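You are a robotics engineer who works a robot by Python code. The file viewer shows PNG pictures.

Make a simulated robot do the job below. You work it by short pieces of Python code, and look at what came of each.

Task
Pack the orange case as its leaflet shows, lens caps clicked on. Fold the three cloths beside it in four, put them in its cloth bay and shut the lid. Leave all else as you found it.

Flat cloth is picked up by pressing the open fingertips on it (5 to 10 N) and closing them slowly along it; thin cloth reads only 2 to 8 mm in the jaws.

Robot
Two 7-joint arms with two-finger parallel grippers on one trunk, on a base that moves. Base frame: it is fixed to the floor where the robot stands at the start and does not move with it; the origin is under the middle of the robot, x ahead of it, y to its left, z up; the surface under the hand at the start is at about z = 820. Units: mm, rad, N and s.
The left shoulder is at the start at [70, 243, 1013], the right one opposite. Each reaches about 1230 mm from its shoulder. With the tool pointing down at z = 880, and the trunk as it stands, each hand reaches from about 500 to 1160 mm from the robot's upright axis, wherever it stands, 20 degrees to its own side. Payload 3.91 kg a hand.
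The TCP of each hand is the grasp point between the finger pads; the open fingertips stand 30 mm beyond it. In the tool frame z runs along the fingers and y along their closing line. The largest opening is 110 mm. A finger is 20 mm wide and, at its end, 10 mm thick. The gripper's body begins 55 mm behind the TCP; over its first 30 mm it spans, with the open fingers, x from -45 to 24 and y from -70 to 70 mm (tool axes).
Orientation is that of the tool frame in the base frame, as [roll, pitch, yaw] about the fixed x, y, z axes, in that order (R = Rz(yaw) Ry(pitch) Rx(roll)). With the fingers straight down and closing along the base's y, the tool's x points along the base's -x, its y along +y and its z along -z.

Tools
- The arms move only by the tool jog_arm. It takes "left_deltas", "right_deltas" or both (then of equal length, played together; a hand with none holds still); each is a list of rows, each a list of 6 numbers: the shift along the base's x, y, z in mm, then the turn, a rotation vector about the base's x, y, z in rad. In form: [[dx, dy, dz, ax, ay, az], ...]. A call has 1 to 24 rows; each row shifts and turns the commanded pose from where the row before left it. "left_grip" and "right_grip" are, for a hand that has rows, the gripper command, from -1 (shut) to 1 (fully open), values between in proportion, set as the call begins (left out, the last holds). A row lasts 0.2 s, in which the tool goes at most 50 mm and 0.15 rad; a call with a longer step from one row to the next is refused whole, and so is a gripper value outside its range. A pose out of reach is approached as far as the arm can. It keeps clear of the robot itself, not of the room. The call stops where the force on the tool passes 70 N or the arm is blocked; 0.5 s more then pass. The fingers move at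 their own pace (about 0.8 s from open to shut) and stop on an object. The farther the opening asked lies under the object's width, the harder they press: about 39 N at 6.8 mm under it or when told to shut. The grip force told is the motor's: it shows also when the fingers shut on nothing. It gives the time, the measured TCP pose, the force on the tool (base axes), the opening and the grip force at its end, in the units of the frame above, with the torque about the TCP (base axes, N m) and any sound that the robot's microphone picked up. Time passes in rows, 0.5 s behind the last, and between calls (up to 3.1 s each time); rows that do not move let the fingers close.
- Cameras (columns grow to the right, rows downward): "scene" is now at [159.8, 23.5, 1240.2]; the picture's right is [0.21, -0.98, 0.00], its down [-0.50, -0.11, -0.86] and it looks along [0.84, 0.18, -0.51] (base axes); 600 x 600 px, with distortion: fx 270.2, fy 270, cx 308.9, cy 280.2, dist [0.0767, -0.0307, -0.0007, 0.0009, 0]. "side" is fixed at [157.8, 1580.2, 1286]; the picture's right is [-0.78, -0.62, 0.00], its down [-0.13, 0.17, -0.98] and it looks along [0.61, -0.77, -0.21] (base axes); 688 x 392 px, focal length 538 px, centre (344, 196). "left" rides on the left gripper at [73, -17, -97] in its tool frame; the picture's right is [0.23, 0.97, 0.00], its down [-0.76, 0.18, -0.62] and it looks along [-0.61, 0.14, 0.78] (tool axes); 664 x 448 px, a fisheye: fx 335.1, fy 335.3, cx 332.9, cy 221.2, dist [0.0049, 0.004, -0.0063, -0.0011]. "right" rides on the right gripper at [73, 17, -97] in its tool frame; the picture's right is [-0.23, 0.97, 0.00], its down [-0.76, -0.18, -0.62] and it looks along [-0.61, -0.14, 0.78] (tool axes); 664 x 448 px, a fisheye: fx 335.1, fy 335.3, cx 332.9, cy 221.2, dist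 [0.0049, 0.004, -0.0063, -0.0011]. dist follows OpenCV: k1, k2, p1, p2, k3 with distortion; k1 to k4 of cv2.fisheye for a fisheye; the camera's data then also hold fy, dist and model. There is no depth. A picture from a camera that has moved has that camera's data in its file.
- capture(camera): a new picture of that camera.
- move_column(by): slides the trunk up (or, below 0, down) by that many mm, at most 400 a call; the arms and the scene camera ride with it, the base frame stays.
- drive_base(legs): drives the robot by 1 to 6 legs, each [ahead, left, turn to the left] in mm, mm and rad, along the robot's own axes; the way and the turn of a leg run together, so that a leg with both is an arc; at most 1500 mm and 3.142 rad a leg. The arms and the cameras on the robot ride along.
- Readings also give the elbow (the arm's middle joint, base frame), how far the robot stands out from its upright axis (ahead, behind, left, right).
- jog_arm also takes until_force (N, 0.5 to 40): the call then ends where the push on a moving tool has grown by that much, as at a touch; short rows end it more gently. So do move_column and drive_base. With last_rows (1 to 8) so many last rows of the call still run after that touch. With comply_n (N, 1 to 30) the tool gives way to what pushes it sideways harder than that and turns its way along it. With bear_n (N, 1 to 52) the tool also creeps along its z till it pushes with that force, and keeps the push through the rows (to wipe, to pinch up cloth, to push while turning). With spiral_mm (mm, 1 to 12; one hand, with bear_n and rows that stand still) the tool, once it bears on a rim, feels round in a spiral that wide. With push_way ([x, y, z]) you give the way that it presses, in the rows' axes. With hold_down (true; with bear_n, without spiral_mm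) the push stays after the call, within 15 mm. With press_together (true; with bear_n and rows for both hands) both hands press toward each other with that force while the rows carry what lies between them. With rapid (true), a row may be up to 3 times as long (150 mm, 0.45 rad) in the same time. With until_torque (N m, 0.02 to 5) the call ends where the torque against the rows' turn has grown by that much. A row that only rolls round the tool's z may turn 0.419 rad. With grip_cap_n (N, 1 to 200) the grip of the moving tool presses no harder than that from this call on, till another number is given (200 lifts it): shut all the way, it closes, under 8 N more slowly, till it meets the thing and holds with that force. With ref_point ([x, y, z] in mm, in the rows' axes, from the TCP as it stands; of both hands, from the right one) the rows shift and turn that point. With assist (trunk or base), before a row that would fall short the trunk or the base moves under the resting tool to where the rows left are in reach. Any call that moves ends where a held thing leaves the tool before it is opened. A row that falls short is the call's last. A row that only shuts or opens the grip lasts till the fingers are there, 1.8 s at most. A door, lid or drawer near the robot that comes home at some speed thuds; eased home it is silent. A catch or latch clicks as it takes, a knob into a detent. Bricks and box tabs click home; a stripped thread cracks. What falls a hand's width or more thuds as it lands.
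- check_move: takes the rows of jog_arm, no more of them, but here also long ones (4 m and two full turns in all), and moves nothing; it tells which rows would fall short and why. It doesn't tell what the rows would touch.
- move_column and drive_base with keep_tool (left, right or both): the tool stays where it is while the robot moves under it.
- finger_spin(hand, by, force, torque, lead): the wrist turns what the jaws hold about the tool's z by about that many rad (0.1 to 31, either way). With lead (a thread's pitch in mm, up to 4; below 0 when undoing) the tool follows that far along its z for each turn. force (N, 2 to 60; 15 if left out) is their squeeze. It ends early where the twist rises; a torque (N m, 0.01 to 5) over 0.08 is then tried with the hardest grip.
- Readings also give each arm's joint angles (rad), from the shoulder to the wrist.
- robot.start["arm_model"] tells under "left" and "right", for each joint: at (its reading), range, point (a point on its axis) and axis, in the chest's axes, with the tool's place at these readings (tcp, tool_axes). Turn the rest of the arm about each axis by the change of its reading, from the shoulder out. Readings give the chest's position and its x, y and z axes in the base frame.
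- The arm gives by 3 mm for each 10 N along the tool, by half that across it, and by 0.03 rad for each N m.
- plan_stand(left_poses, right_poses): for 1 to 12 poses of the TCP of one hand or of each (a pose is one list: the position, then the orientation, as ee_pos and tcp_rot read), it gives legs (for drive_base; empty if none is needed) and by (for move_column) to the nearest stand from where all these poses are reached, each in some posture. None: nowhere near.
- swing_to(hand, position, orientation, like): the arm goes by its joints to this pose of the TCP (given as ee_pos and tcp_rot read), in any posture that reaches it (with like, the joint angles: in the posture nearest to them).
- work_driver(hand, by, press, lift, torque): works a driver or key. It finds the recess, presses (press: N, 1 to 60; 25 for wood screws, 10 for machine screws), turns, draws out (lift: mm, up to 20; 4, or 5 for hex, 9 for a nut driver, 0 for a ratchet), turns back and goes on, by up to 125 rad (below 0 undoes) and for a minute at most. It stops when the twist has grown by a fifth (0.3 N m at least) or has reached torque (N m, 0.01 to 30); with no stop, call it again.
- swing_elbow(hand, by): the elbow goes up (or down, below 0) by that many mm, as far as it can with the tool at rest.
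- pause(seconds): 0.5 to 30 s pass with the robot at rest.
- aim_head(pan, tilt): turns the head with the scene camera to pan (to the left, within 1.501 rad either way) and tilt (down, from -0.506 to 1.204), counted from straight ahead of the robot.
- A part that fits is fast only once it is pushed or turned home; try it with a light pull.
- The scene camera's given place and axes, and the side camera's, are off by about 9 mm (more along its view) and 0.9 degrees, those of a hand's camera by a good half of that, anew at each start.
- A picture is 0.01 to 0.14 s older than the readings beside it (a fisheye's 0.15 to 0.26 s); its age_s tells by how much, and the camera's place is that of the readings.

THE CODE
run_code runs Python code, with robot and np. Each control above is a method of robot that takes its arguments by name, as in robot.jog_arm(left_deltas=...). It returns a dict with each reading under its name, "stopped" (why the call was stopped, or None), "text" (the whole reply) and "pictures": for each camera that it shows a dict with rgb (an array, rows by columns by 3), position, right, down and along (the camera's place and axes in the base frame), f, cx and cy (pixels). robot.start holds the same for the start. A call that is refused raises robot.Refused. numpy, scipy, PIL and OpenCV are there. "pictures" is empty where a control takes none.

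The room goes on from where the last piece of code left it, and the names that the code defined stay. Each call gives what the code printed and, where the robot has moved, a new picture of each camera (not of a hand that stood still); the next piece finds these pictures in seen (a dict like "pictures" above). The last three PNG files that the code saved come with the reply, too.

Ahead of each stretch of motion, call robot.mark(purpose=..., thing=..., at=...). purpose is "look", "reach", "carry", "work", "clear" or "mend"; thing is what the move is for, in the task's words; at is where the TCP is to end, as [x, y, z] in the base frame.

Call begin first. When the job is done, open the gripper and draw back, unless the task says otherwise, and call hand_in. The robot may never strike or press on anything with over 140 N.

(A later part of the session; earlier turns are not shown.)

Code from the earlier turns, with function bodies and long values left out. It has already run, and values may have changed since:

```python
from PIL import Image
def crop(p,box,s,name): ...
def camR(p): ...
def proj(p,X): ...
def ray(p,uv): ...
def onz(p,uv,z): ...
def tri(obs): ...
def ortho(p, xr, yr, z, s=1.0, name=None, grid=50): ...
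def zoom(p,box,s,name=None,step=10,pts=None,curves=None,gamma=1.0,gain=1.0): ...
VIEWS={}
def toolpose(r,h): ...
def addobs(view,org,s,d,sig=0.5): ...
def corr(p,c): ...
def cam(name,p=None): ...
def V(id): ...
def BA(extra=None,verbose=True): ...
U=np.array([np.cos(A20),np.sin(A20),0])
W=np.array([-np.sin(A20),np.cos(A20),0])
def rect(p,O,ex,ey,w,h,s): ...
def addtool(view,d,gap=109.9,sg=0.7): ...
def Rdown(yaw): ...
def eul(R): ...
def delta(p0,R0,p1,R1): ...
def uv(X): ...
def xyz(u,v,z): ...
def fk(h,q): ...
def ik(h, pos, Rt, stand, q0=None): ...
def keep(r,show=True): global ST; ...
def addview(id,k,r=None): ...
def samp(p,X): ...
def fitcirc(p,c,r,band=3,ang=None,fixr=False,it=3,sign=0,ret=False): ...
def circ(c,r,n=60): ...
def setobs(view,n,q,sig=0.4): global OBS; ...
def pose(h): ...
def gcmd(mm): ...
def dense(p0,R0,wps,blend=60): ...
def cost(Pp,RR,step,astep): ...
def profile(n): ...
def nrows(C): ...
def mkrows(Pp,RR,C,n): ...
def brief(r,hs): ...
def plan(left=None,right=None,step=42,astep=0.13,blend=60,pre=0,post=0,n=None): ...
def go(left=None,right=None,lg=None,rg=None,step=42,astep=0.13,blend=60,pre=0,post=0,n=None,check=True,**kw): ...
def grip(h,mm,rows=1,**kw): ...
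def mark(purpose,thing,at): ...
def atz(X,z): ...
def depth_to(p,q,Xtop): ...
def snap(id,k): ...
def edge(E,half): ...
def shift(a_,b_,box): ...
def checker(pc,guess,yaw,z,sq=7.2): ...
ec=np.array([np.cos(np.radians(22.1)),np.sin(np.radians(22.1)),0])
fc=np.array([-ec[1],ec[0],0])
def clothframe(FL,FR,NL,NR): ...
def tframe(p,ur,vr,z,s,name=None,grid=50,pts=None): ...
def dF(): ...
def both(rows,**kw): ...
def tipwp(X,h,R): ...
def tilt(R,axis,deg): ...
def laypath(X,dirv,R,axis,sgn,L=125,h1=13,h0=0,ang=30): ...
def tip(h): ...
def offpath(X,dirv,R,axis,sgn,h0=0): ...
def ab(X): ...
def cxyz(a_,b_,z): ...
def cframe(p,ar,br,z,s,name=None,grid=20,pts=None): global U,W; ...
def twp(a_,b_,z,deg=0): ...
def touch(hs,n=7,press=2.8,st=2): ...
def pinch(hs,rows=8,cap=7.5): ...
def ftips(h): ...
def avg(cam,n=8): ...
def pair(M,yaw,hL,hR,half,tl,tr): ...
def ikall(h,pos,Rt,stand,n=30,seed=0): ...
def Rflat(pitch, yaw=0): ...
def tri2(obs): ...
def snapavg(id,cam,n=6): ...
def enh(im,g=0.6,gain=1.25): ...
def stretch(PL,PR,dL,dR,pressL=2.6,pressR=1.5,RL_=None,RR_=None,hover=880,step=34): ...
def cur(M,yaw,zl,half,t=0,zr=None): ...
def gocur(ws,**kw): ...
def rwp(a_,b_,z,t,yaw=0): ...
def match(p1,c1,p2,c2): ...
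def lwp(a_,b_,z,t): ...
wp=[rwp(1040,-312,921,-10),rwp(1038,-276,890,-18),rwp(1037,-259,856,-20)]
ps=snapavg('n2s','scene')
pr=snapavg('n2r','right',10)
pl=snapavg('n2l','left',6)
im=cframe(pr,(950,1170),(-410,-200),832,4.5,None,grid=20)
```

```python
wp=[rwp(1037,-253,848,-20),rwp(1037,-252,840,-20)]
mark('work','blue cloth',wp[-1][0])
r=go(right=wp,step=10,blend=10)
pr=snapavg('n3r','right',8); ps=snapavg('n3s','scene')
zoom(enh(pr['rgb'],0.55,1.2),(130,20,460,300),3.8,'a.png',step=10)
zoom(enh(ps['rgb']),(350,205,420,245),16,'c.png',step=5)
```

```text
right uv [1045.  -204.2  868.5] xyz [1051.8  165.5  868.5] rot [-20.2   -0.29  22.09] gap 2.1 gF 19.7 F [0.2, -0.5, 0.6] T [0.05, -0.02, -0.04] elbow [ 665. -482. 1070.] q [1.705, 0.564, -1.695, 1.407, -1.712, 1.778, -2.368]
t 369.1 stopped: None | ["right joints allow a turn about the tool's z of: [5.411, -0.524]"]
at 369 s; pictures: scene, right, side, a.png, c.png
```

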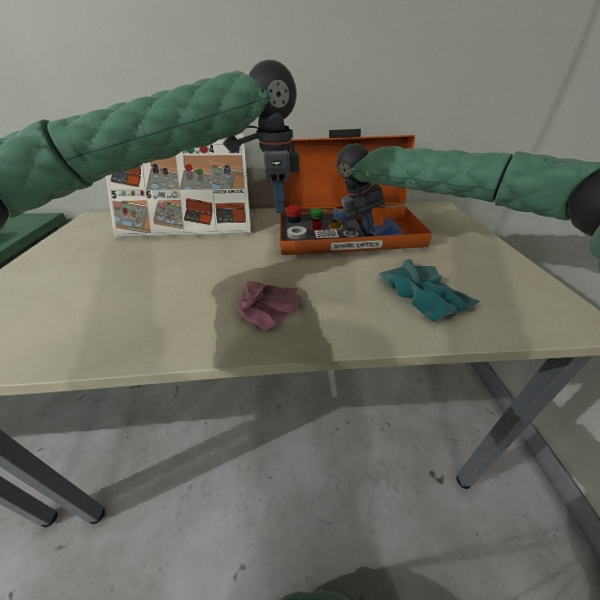

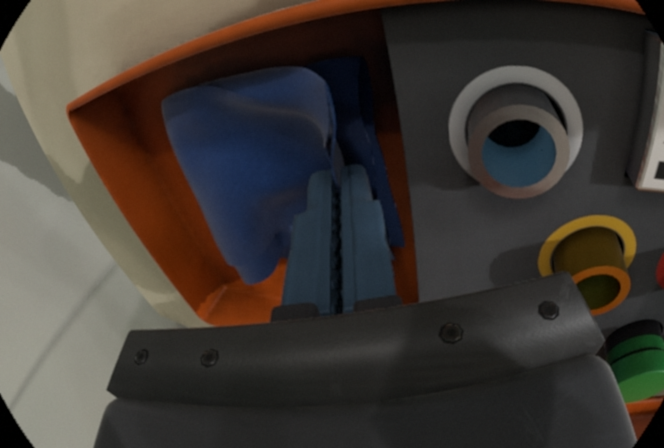

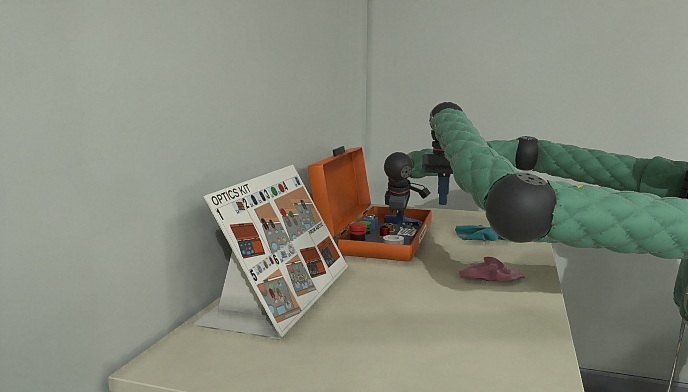

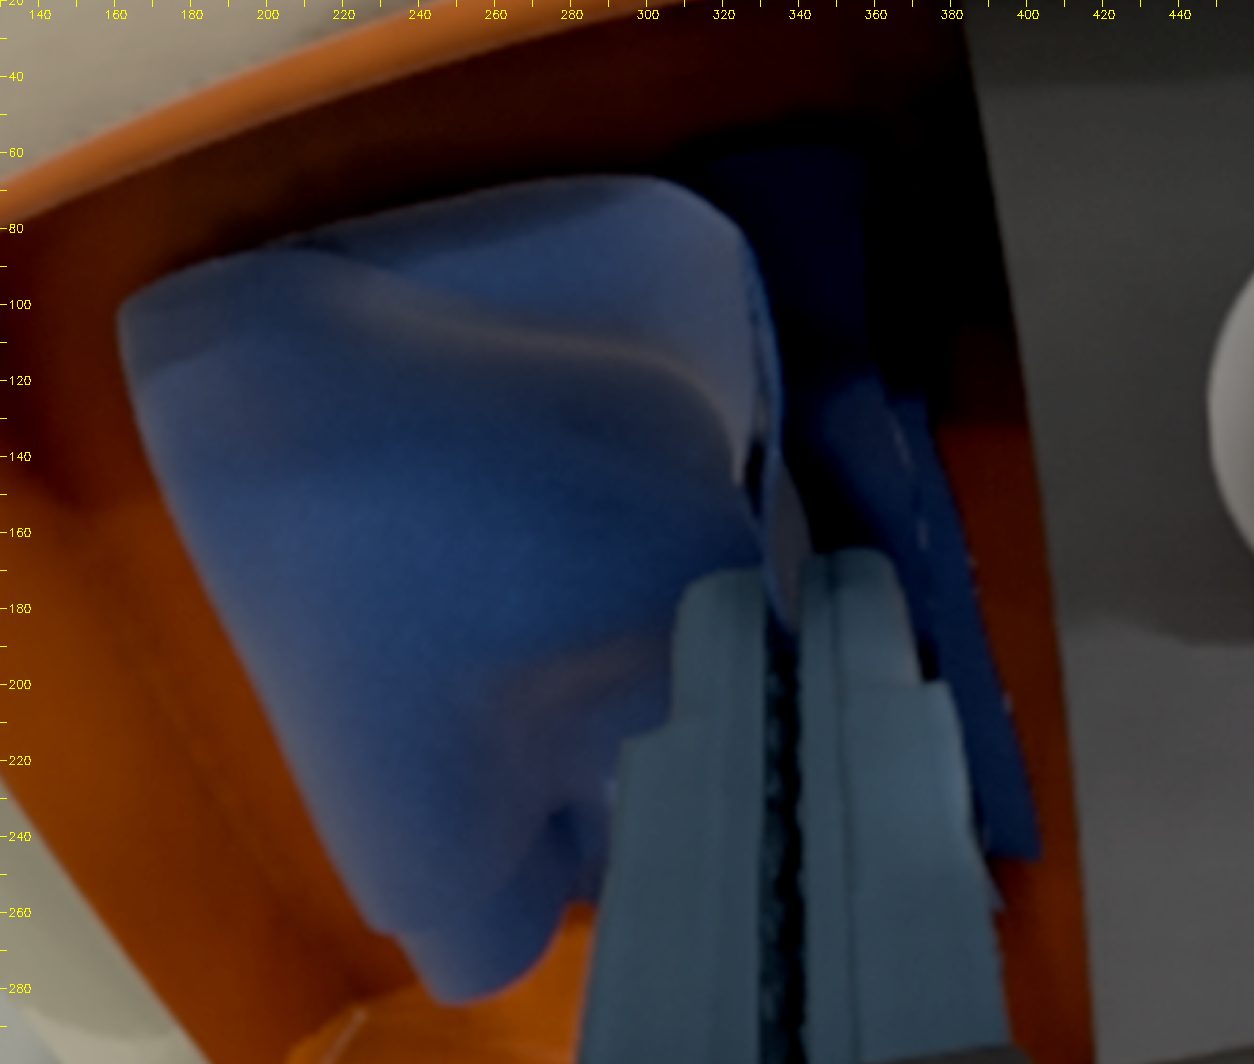

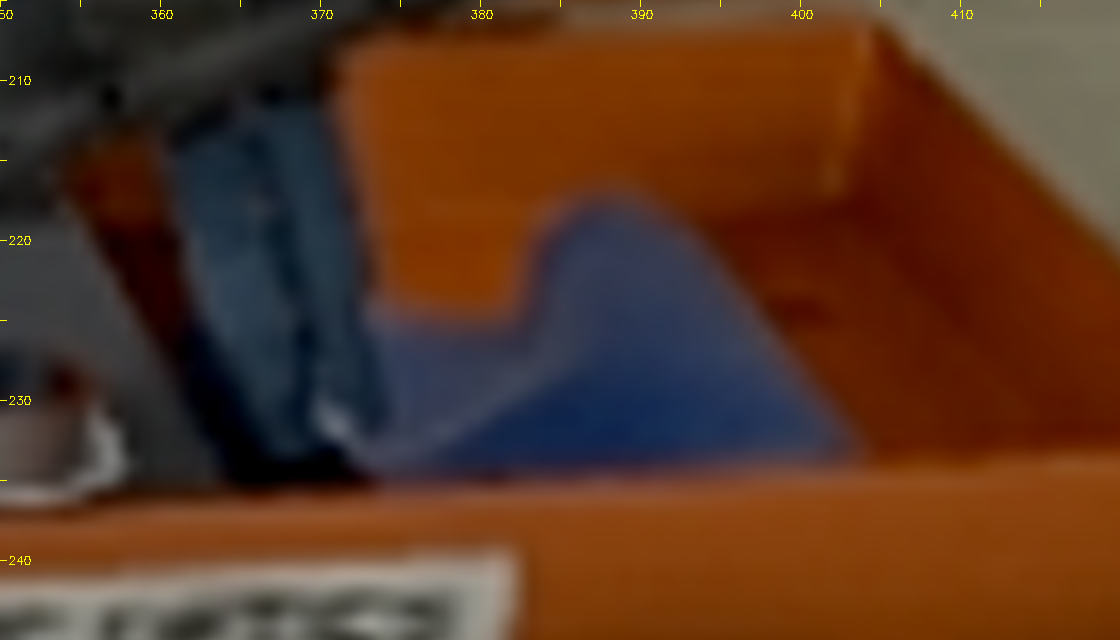

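```python
mark('clear','blue cloth',rwp(1045,-275,925,0)[0])
grip('right',16,1,grip_cap_n=200)
wp=[rwp(1037,-245,852,-20),rwp(1037,-240,866,-18),rwp(1045,-275,925,0)]
r=go(right=wp,step=18,blend=12)
pr=snapavg('n4r','right',8); ps=snapavg('n4s','scene')
im=cframe(pr,(950,1170),(-410,-200),832,4.5,None,grid=20); Image.fromarray(enh(im)).save('b.png')
zoom(enh(pr['rgb'],0.55,1.2),(130,20,460,300),3.8,'a.png',step=10)
zoom(enh(ps['rgb']),(350,205,420,245),16,'c.png',step=5)
```

```text
right uv [1044.8 -204.6  867.6] xyz [1051.8  165.1  867.6] rot [-20.2   -0.17  22.09] gap 16.1 gF 0.0 F [-0.3, -0.1, -0.1] T [0.07, -0.02, -0.04] elbow [ 665. -482. 1070.] q [1.703, 0.564, -1.695, 1.407, -1.714, 1.777, -2.368]
t 369.7 stopped: None | ["right joints allow a turn about the tool's z of: [5.411, -0.524]"]
right uv [1054.3 -237.2  955.7] xyz [1071.8  137.7  955.7] rot [ 0.02 -0.11 22.09] gap 16.1 gF 0.1 F [-0.2, -0.2, -0.3] T [0.06, -0.02, -0.06] elbow [ 640. -523. 1075.] q [1.709, 0.654, -1.517, 1.346, -1.503, 1.719, -2.484]
t 371.7 stopped: None | ["right joints allow a turn about the tool's z of: [5.411, -0.349]"]
at 372 s; pictures: scene, right, side, b.png, a.png, c.png
```

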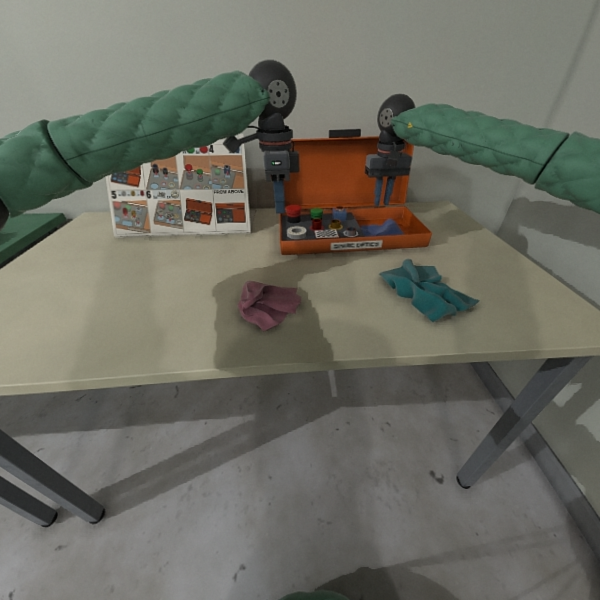

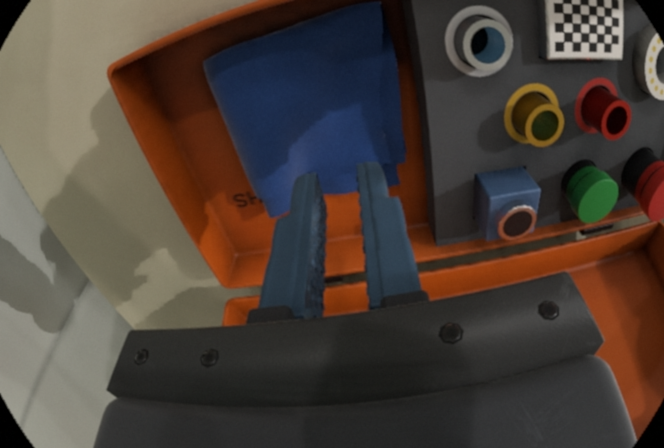

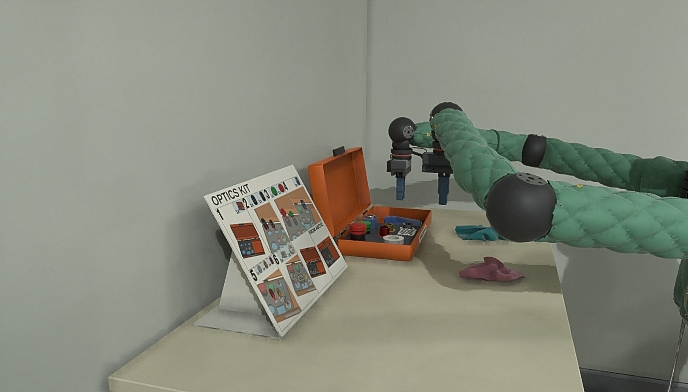

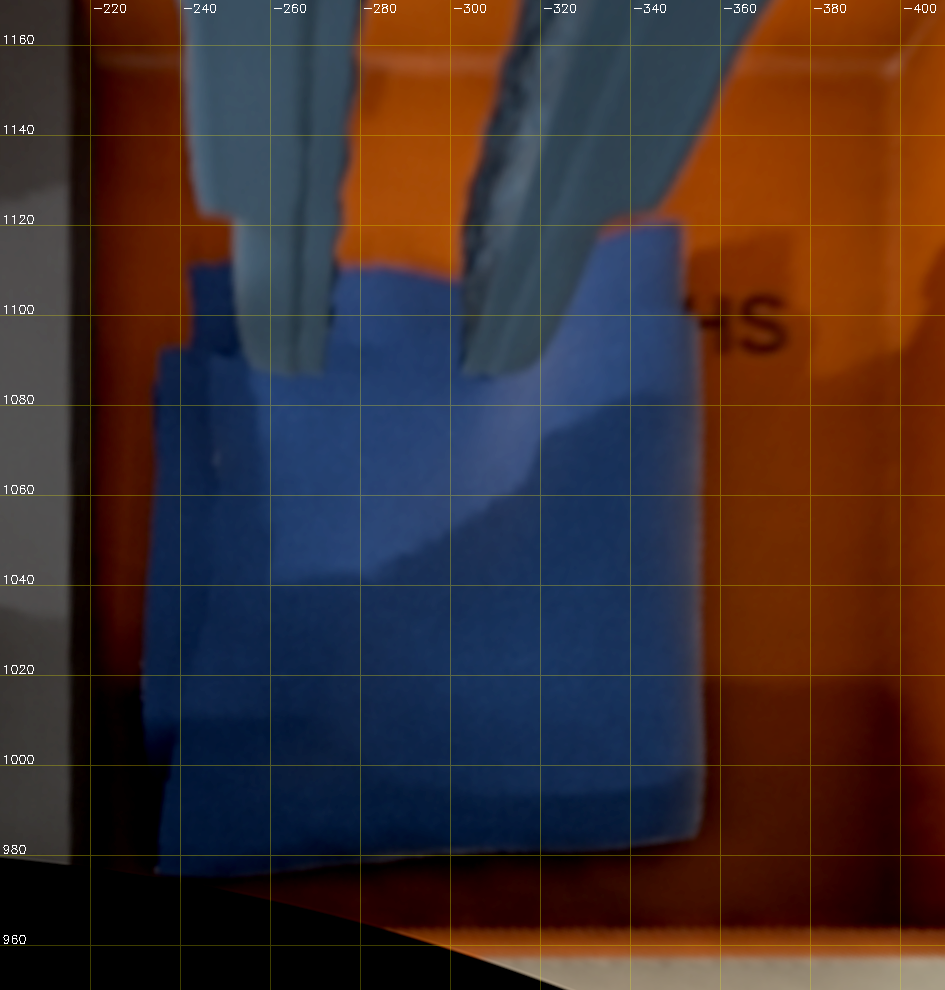

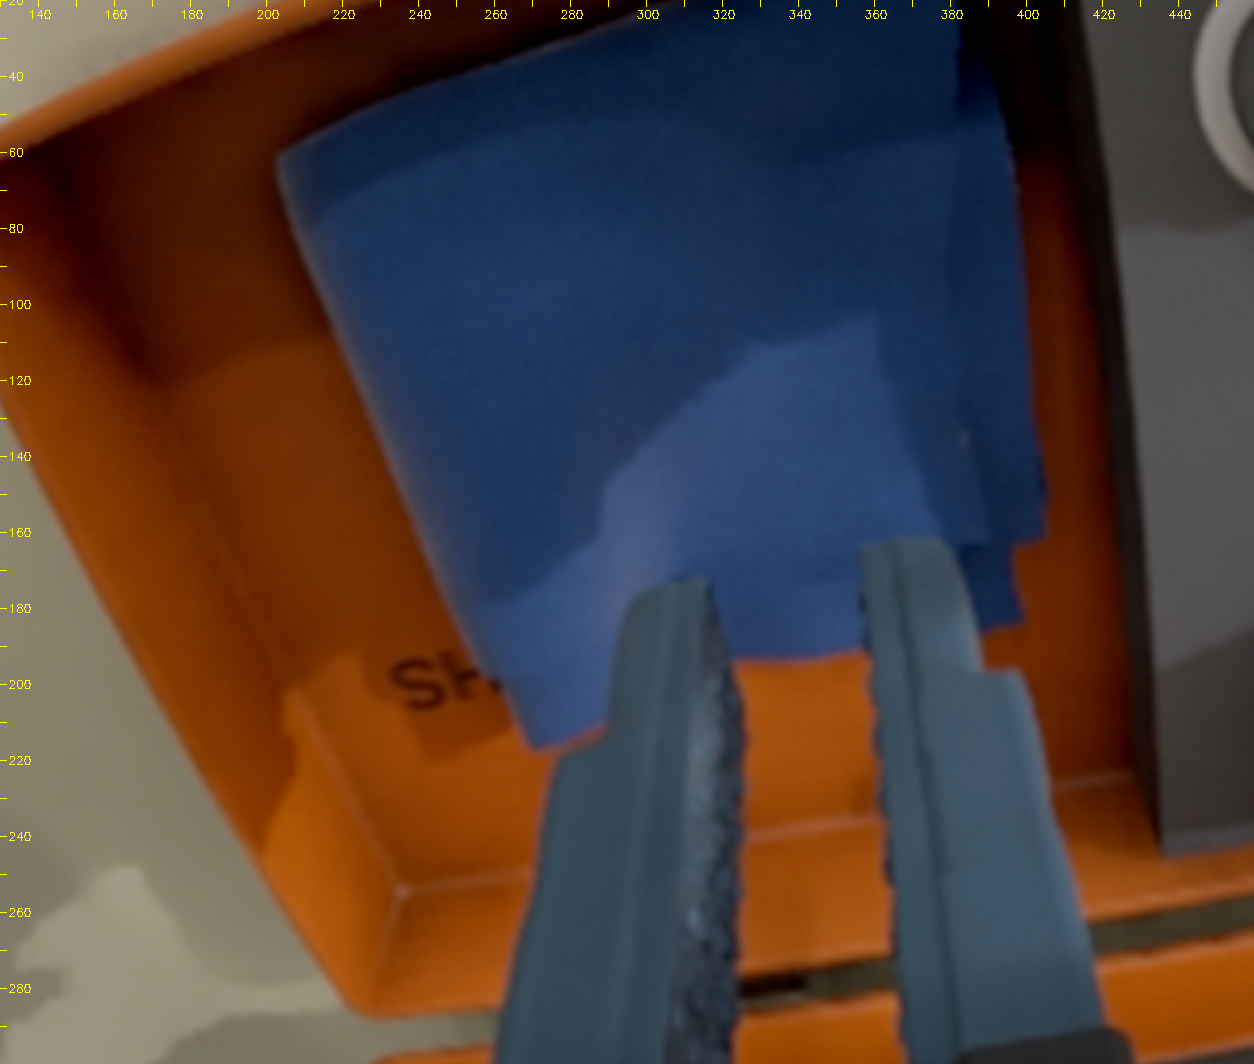

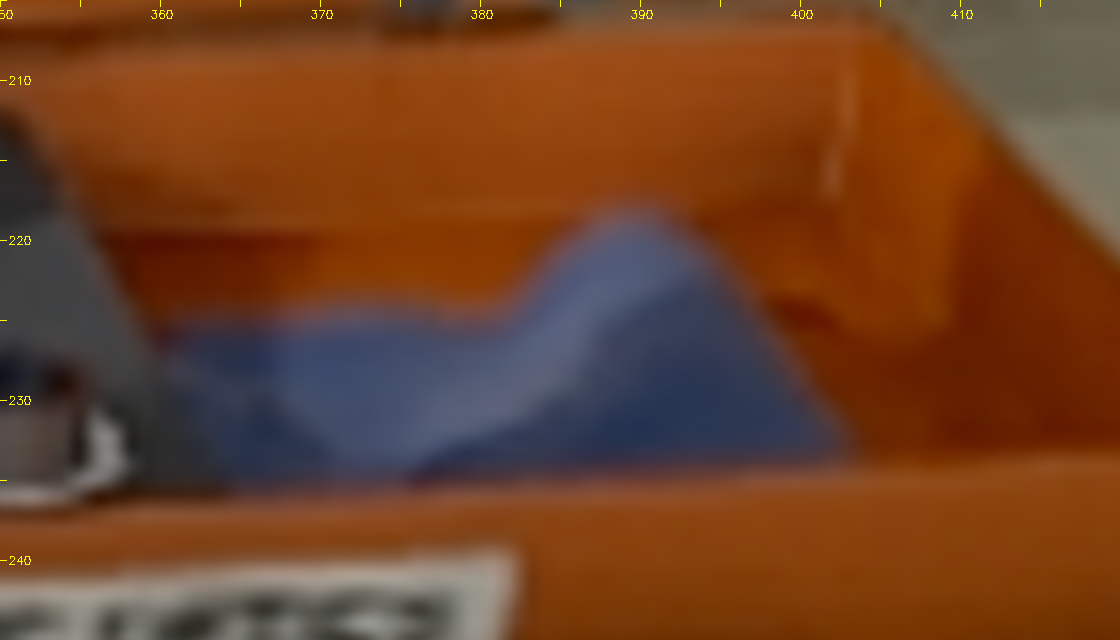

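```python
mark('work','blue cloth',rwp(1085,-330,834,0)[0])
r=go(right=[rwp(1080,-320,885,0),rwp(1085,-326,862,0),rwp(1085,-329,845,0)],rg=8,step=26,blend=15)
r=touch(['right'],n=7,press=0.3,st=2.2); print(ab(tip('right')))
ps=snapavg('n5s','scene'); pr=snapavg('n5r','right',8)
zoom(enh(pr['rgb'],0.55,1.2),(130,0,560,320),2.8,'a.png',step=10)
zoom(enh(ps['rgb']),(350,205,420,245),16,'c.png',step=5)
```

```text
right uv [1096.6 -288.4  874.7] xyz [1129.1  104.   874.7] rot [ 0.09 -0.11 22.09] gap 8.4 gF 0.0 F [-0.2, -0.3, 0.1] T [0.08, -0.02, -0.06] elbow [ 644. -523. 1041.] q [1.637, 0.651, -1.557, 1.22, -1.548, 1.63, -2.615]
t 373.5 stopped: None | ["right joints allow a turn about the tool's z of: [5.585, -0.349]"]
right uv [1096.3 -288.3  860.7] xyz [1128.8  104.   860.7] rot [ 0.02 -0.11 22.09] gap 8.4 gF 0.0 F [-0.3, 0.5, 2.3] T [-0.04, 0.02, -0.01] elbow [ 644. -523. 1035.] q [1.621, 0.653, -1.559, 1.222, -1.555, 1.616, -2.613]
t 376.0 stopped: None | ["right joints allow a turn about the tool's z of: [5.585, -0.349]", 'a touch in row 8; it went on from row 9']
[1085.05 -328.31  830.7 ]
at 376 s; pictures: scene, right, side, a.png, c.png
```

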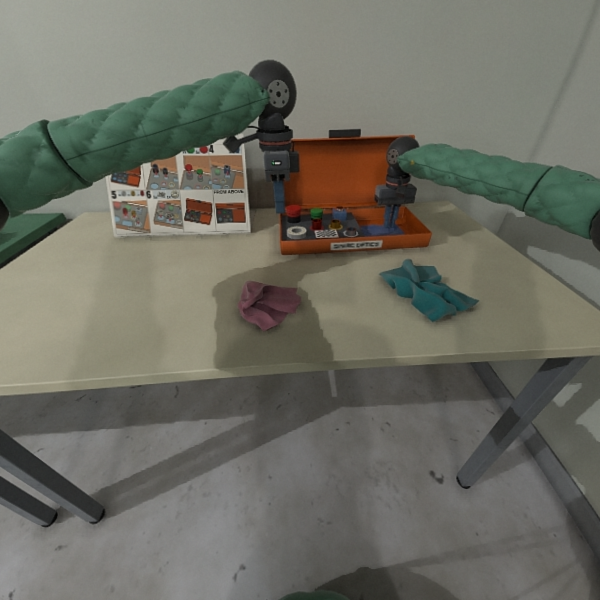

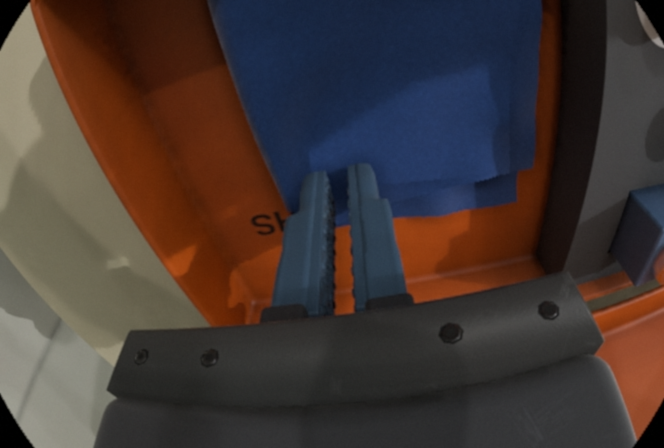

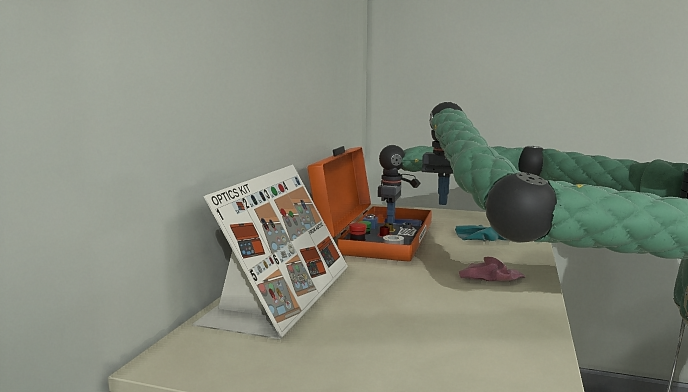

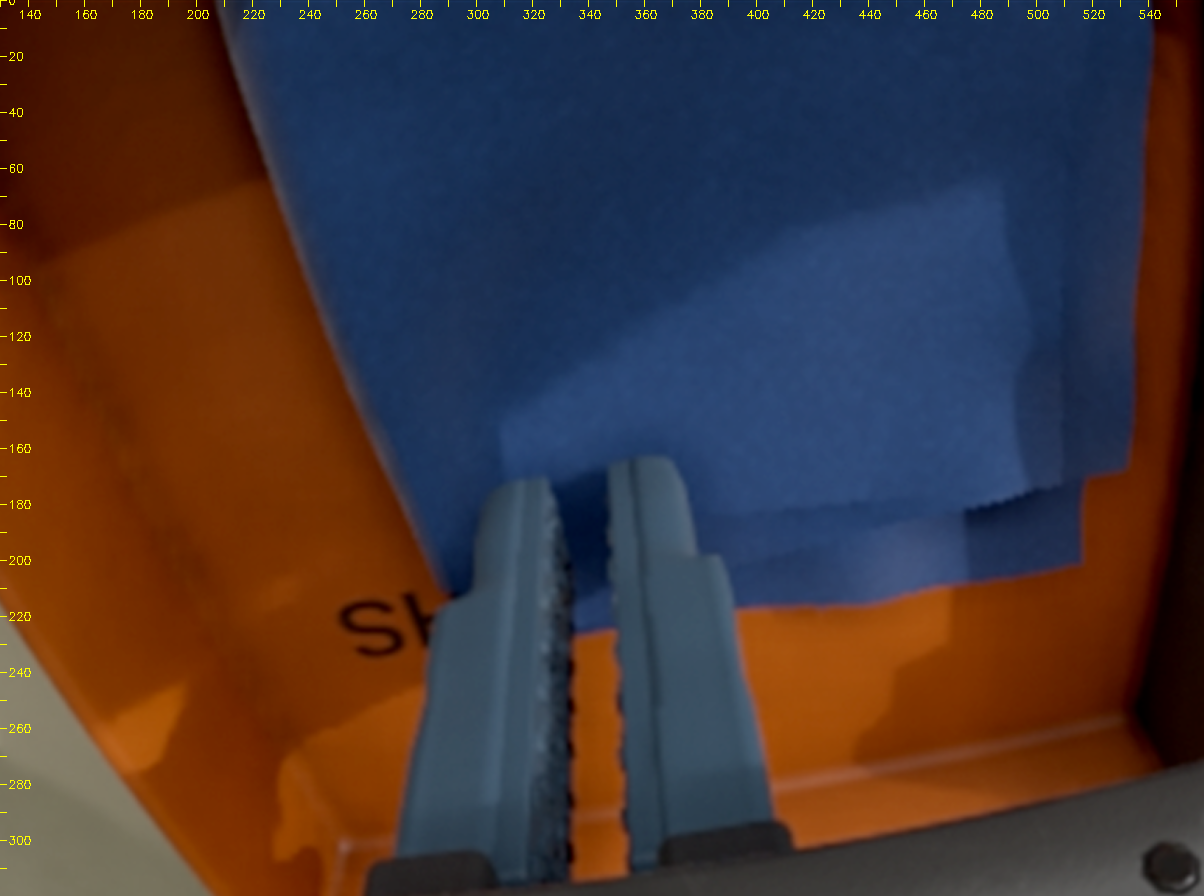

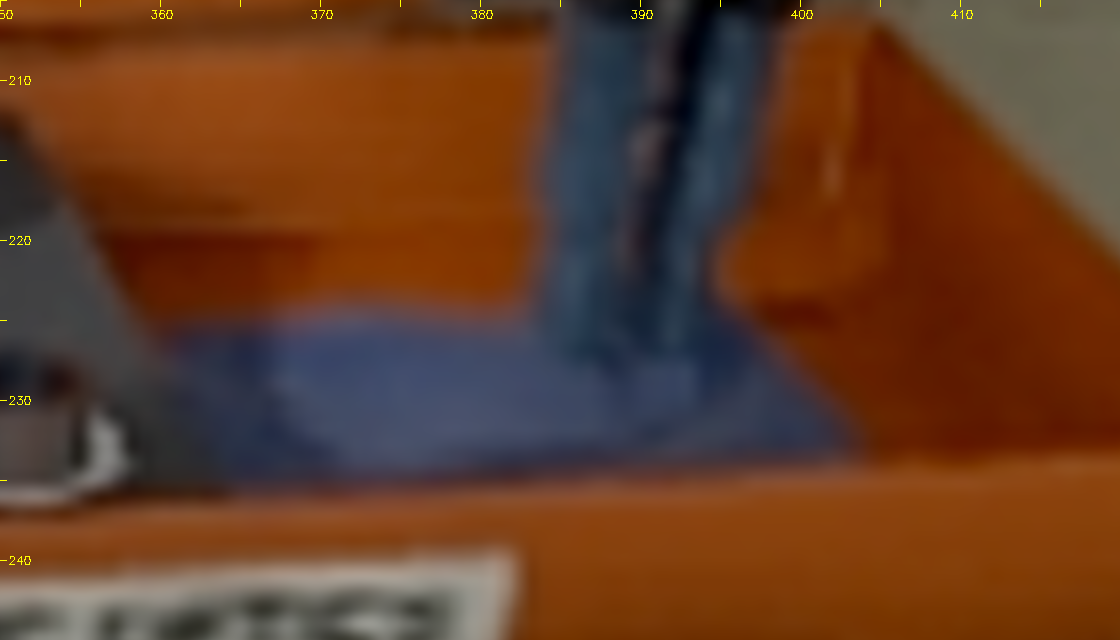

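```python
ps=snapavg('n6s','scene',16)
zoom(enh(ps['rgb'],0.7,1.3),(370,250,490,330),10,'a.png',step=10)
Image.fromarray(enh(tframe(ps,(620,960),(-460,-120),824,3,None,grid=20),0.7,1.3)).save('b.png')
zoom(enh(ps['rgb'],0.7,1.3),(225,270,315,340),12,'c.png',step=10)
print(U,W,ec,fc)
for k,(cam,p,tp) in VIEWS.items():
    if cam in('left','right'):
        pp=V(k); q=proj(pp,xyz(780,-290,825))
        if 40<q[0]<620 and 30<q[1]<260: print(k,cam,q.round(),uv(pp['position']).round())
```

```text
[0.94 0.34 0.  ] [-0.34  0.94  0.  ] [0.93 0.38 0.  ] [-0.38  0.93  0.  ]
right0 right [472. 114.] [ 545. -372. 1263.]
right1 right [229.  39.] [ 763. -145. 1263.]
right7 right [528. 158.] [ 648. -422. 1038.]
right11 right [599.  88.] [ 727. -432.  979.]
right17 right [144. 218.] [ 683. -146.  978.]
right18 right [125. 255.] [ 682. -146.  946.]
right37 right [ 65. 171.] [ 687.   48. 1101.]
right39 right [ 65. 173.] [ 687.   50. 1095.]
at 376 s; pictures: a.png, b.png, c.png
```

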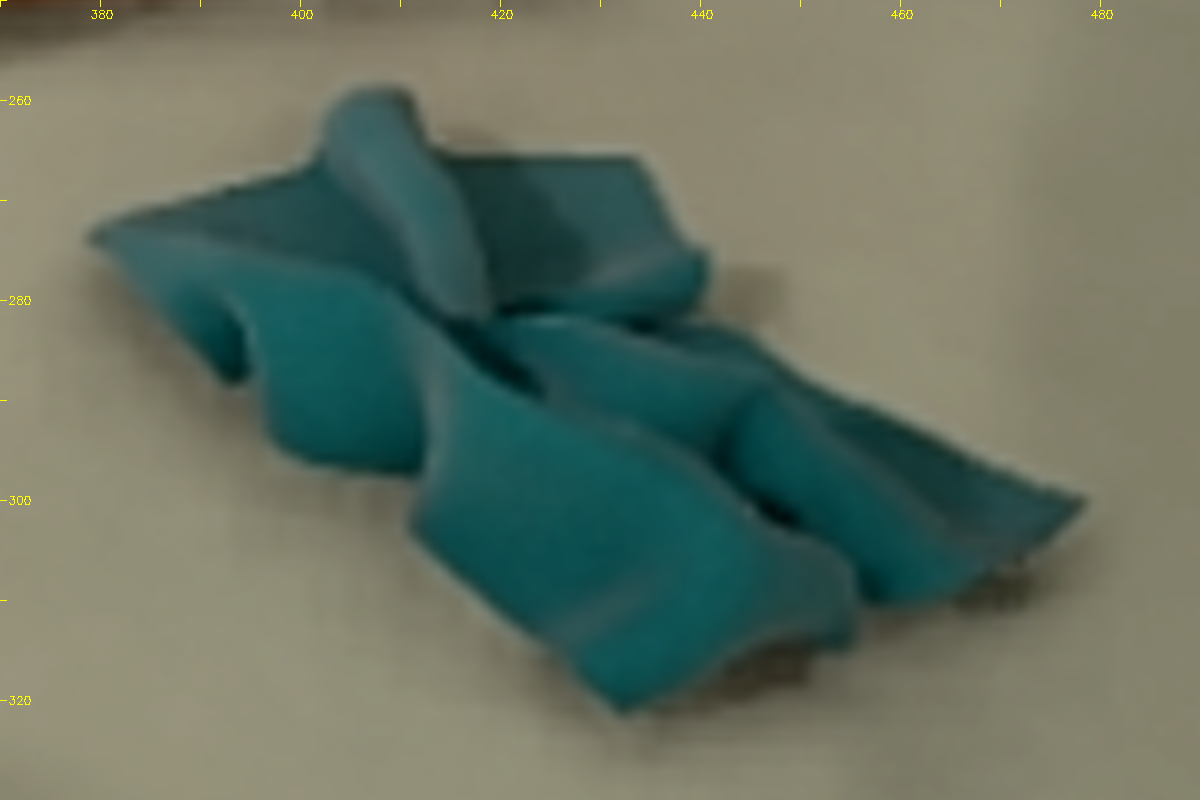

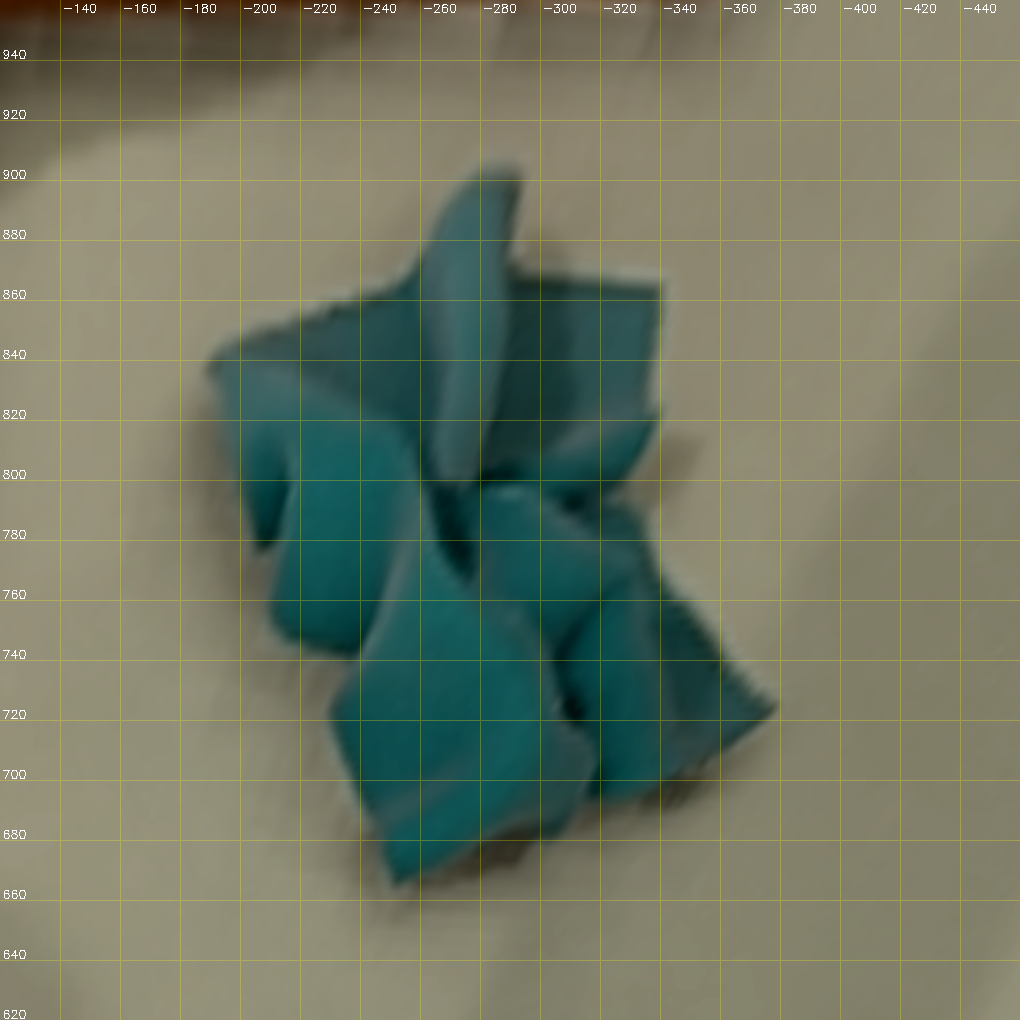

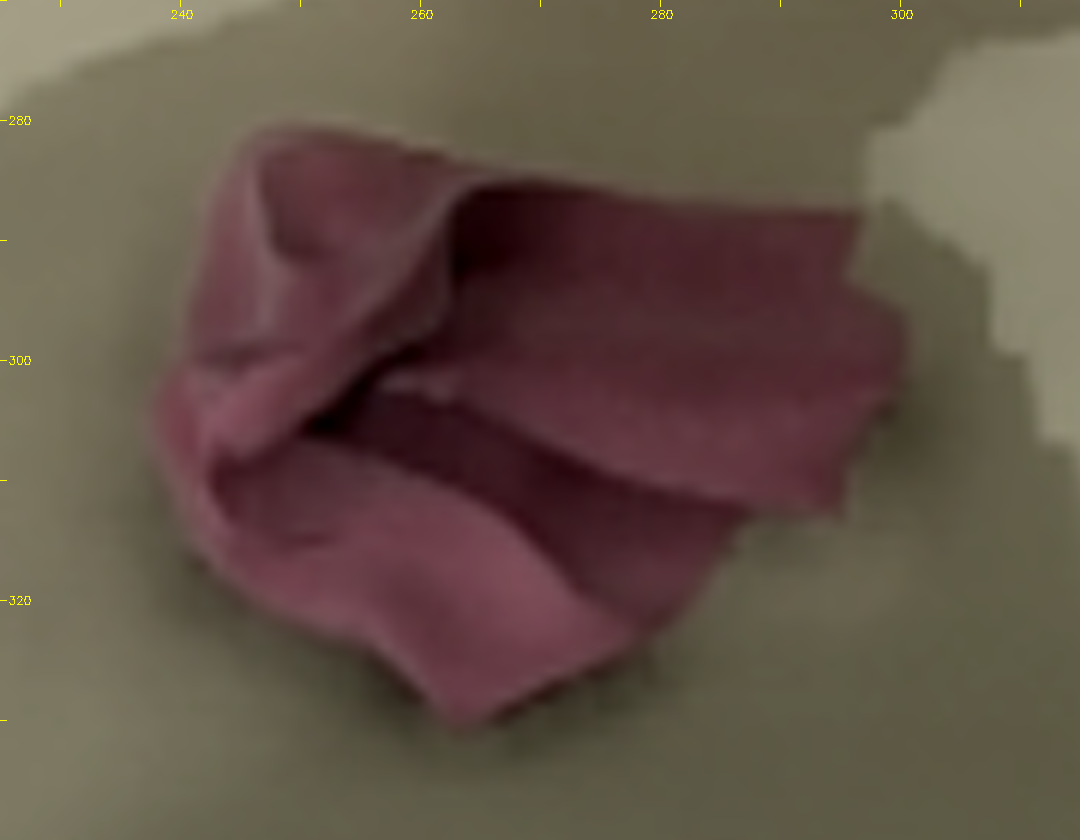

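```python
ims=[enh(tframe(V(k),(620,960),(-460,-120),824,2,None,grid=20),0.7,1.3) for k in('right0','right7')]
Image.fromarray(np.hstack(ims)).save('a.png')
ims=[enh(tframe(V(k),(620,960),(-460,-120),824,2,None,grid=20),0.7,1.3) for k in('right17','right11')]
Image.fromarray(np.hstack(ims)).save('b.png')
```

```text
at 376 s; pictures: a.png, b.png
```

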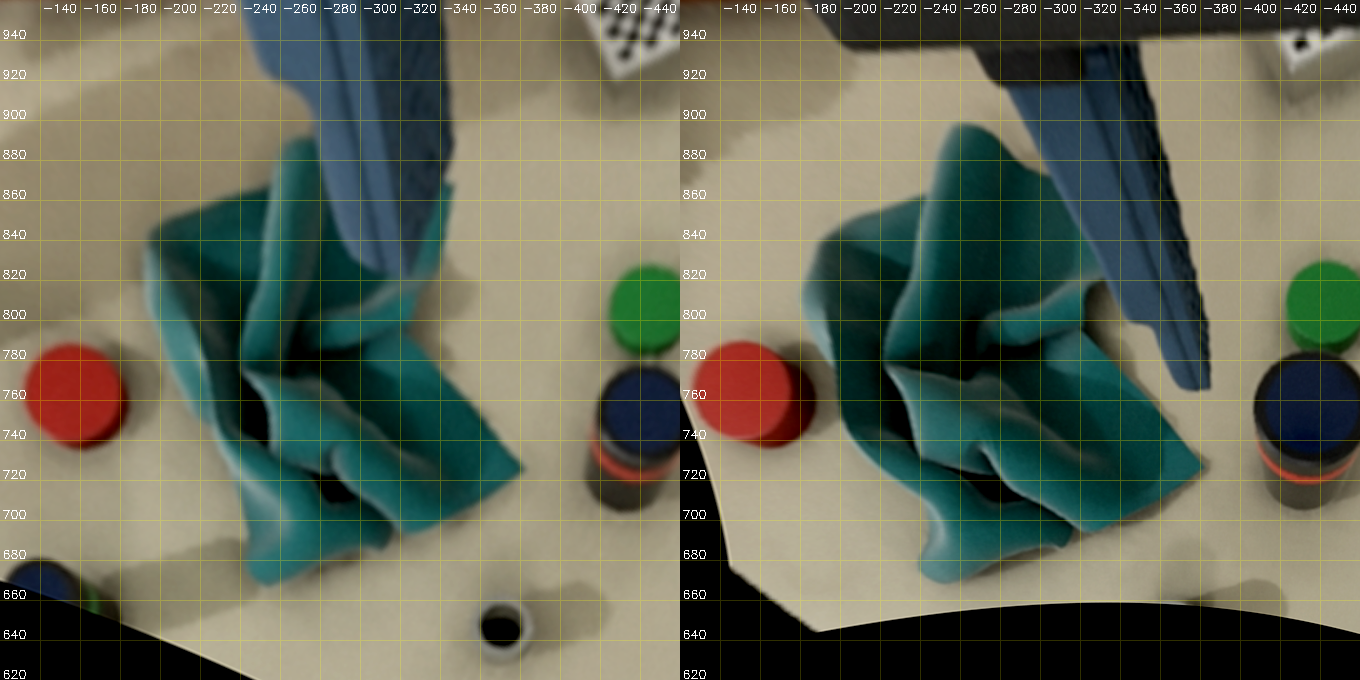

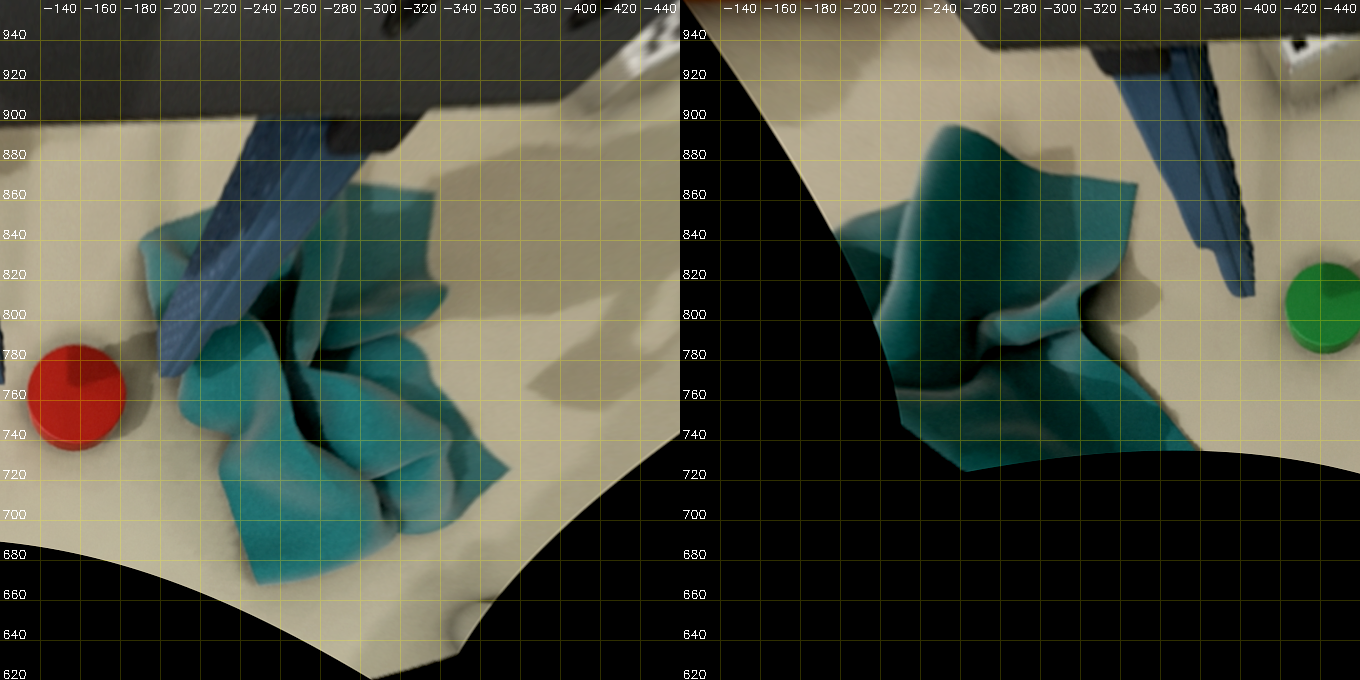

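```python
RT=Rdown(np.radians(-60))
PL=xyz(831,-208,0); PR=xyz(729,-353,0)
mark('reach','teal cloth',atz(PR,857))
p0,R0=pose('right')
r=go(left=[(xyz(850,-120,960),RT),(atz(PL,905),RT)],right=[(p0+[0,0,75],R0),(xyz(900,-340,945),Rdown(np.radians(-15))),(atz(PR,925),RT),(atz(PR,900),RT)],lg=2,rg=2,step=42,blend=45)
ps=snapavg('n7s','scene'); pr=snapavg('n7r','right'); pl=snapavg('n7l','left')
ims=[enh(tframe(p,(620,960),(-460,-120),824,2,None,grid=20,pts=[PL,PR]),0.7,1.3) for p in(pl,pr)]
Image.fromarray(np.hstack(ims)).save('a.png')
zoom(enh(ps['rgb']),(350,205,420,245),14,'c.png',step=5)
```

```text
left uv [ 830.9 -207.6  904.6] xyz [851.8  89.1 904.6] rot [ -0.02   0.29 -60.31] gap 0.0 gF 30.5 F [0.6, 0.0, -0.1] T [-0.01, 0.08, 0.01] elbow [ 735.  287. 1054.] q [1.644, 0.117, -1.485, 1.58, 1.635, -1.663, 0.07]
right uv [ 729.3 -352.3  900.1] xyz [805.8 -81.6 900.1] rot [ -0.21   0.23 -60.08] gap 0.0 gF 28.4 F [-0.1, 0.1, 0.1] T [-0.04, -0.02, 0.04] elbow [ 395. -725. 1042.] q [1.719, 1.25, -1.553, 2.18, -1.447, 1.67, -0.812]
t 380.1 stopped: None | ["left joints allow a turn about the tool's z of: [2.967, -2.967]", "right joints allow a turn about the tool's z of: [3.84, -2.094]"]
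at 380 s; pictures: scene, right, left, side, a.png, c.png
```

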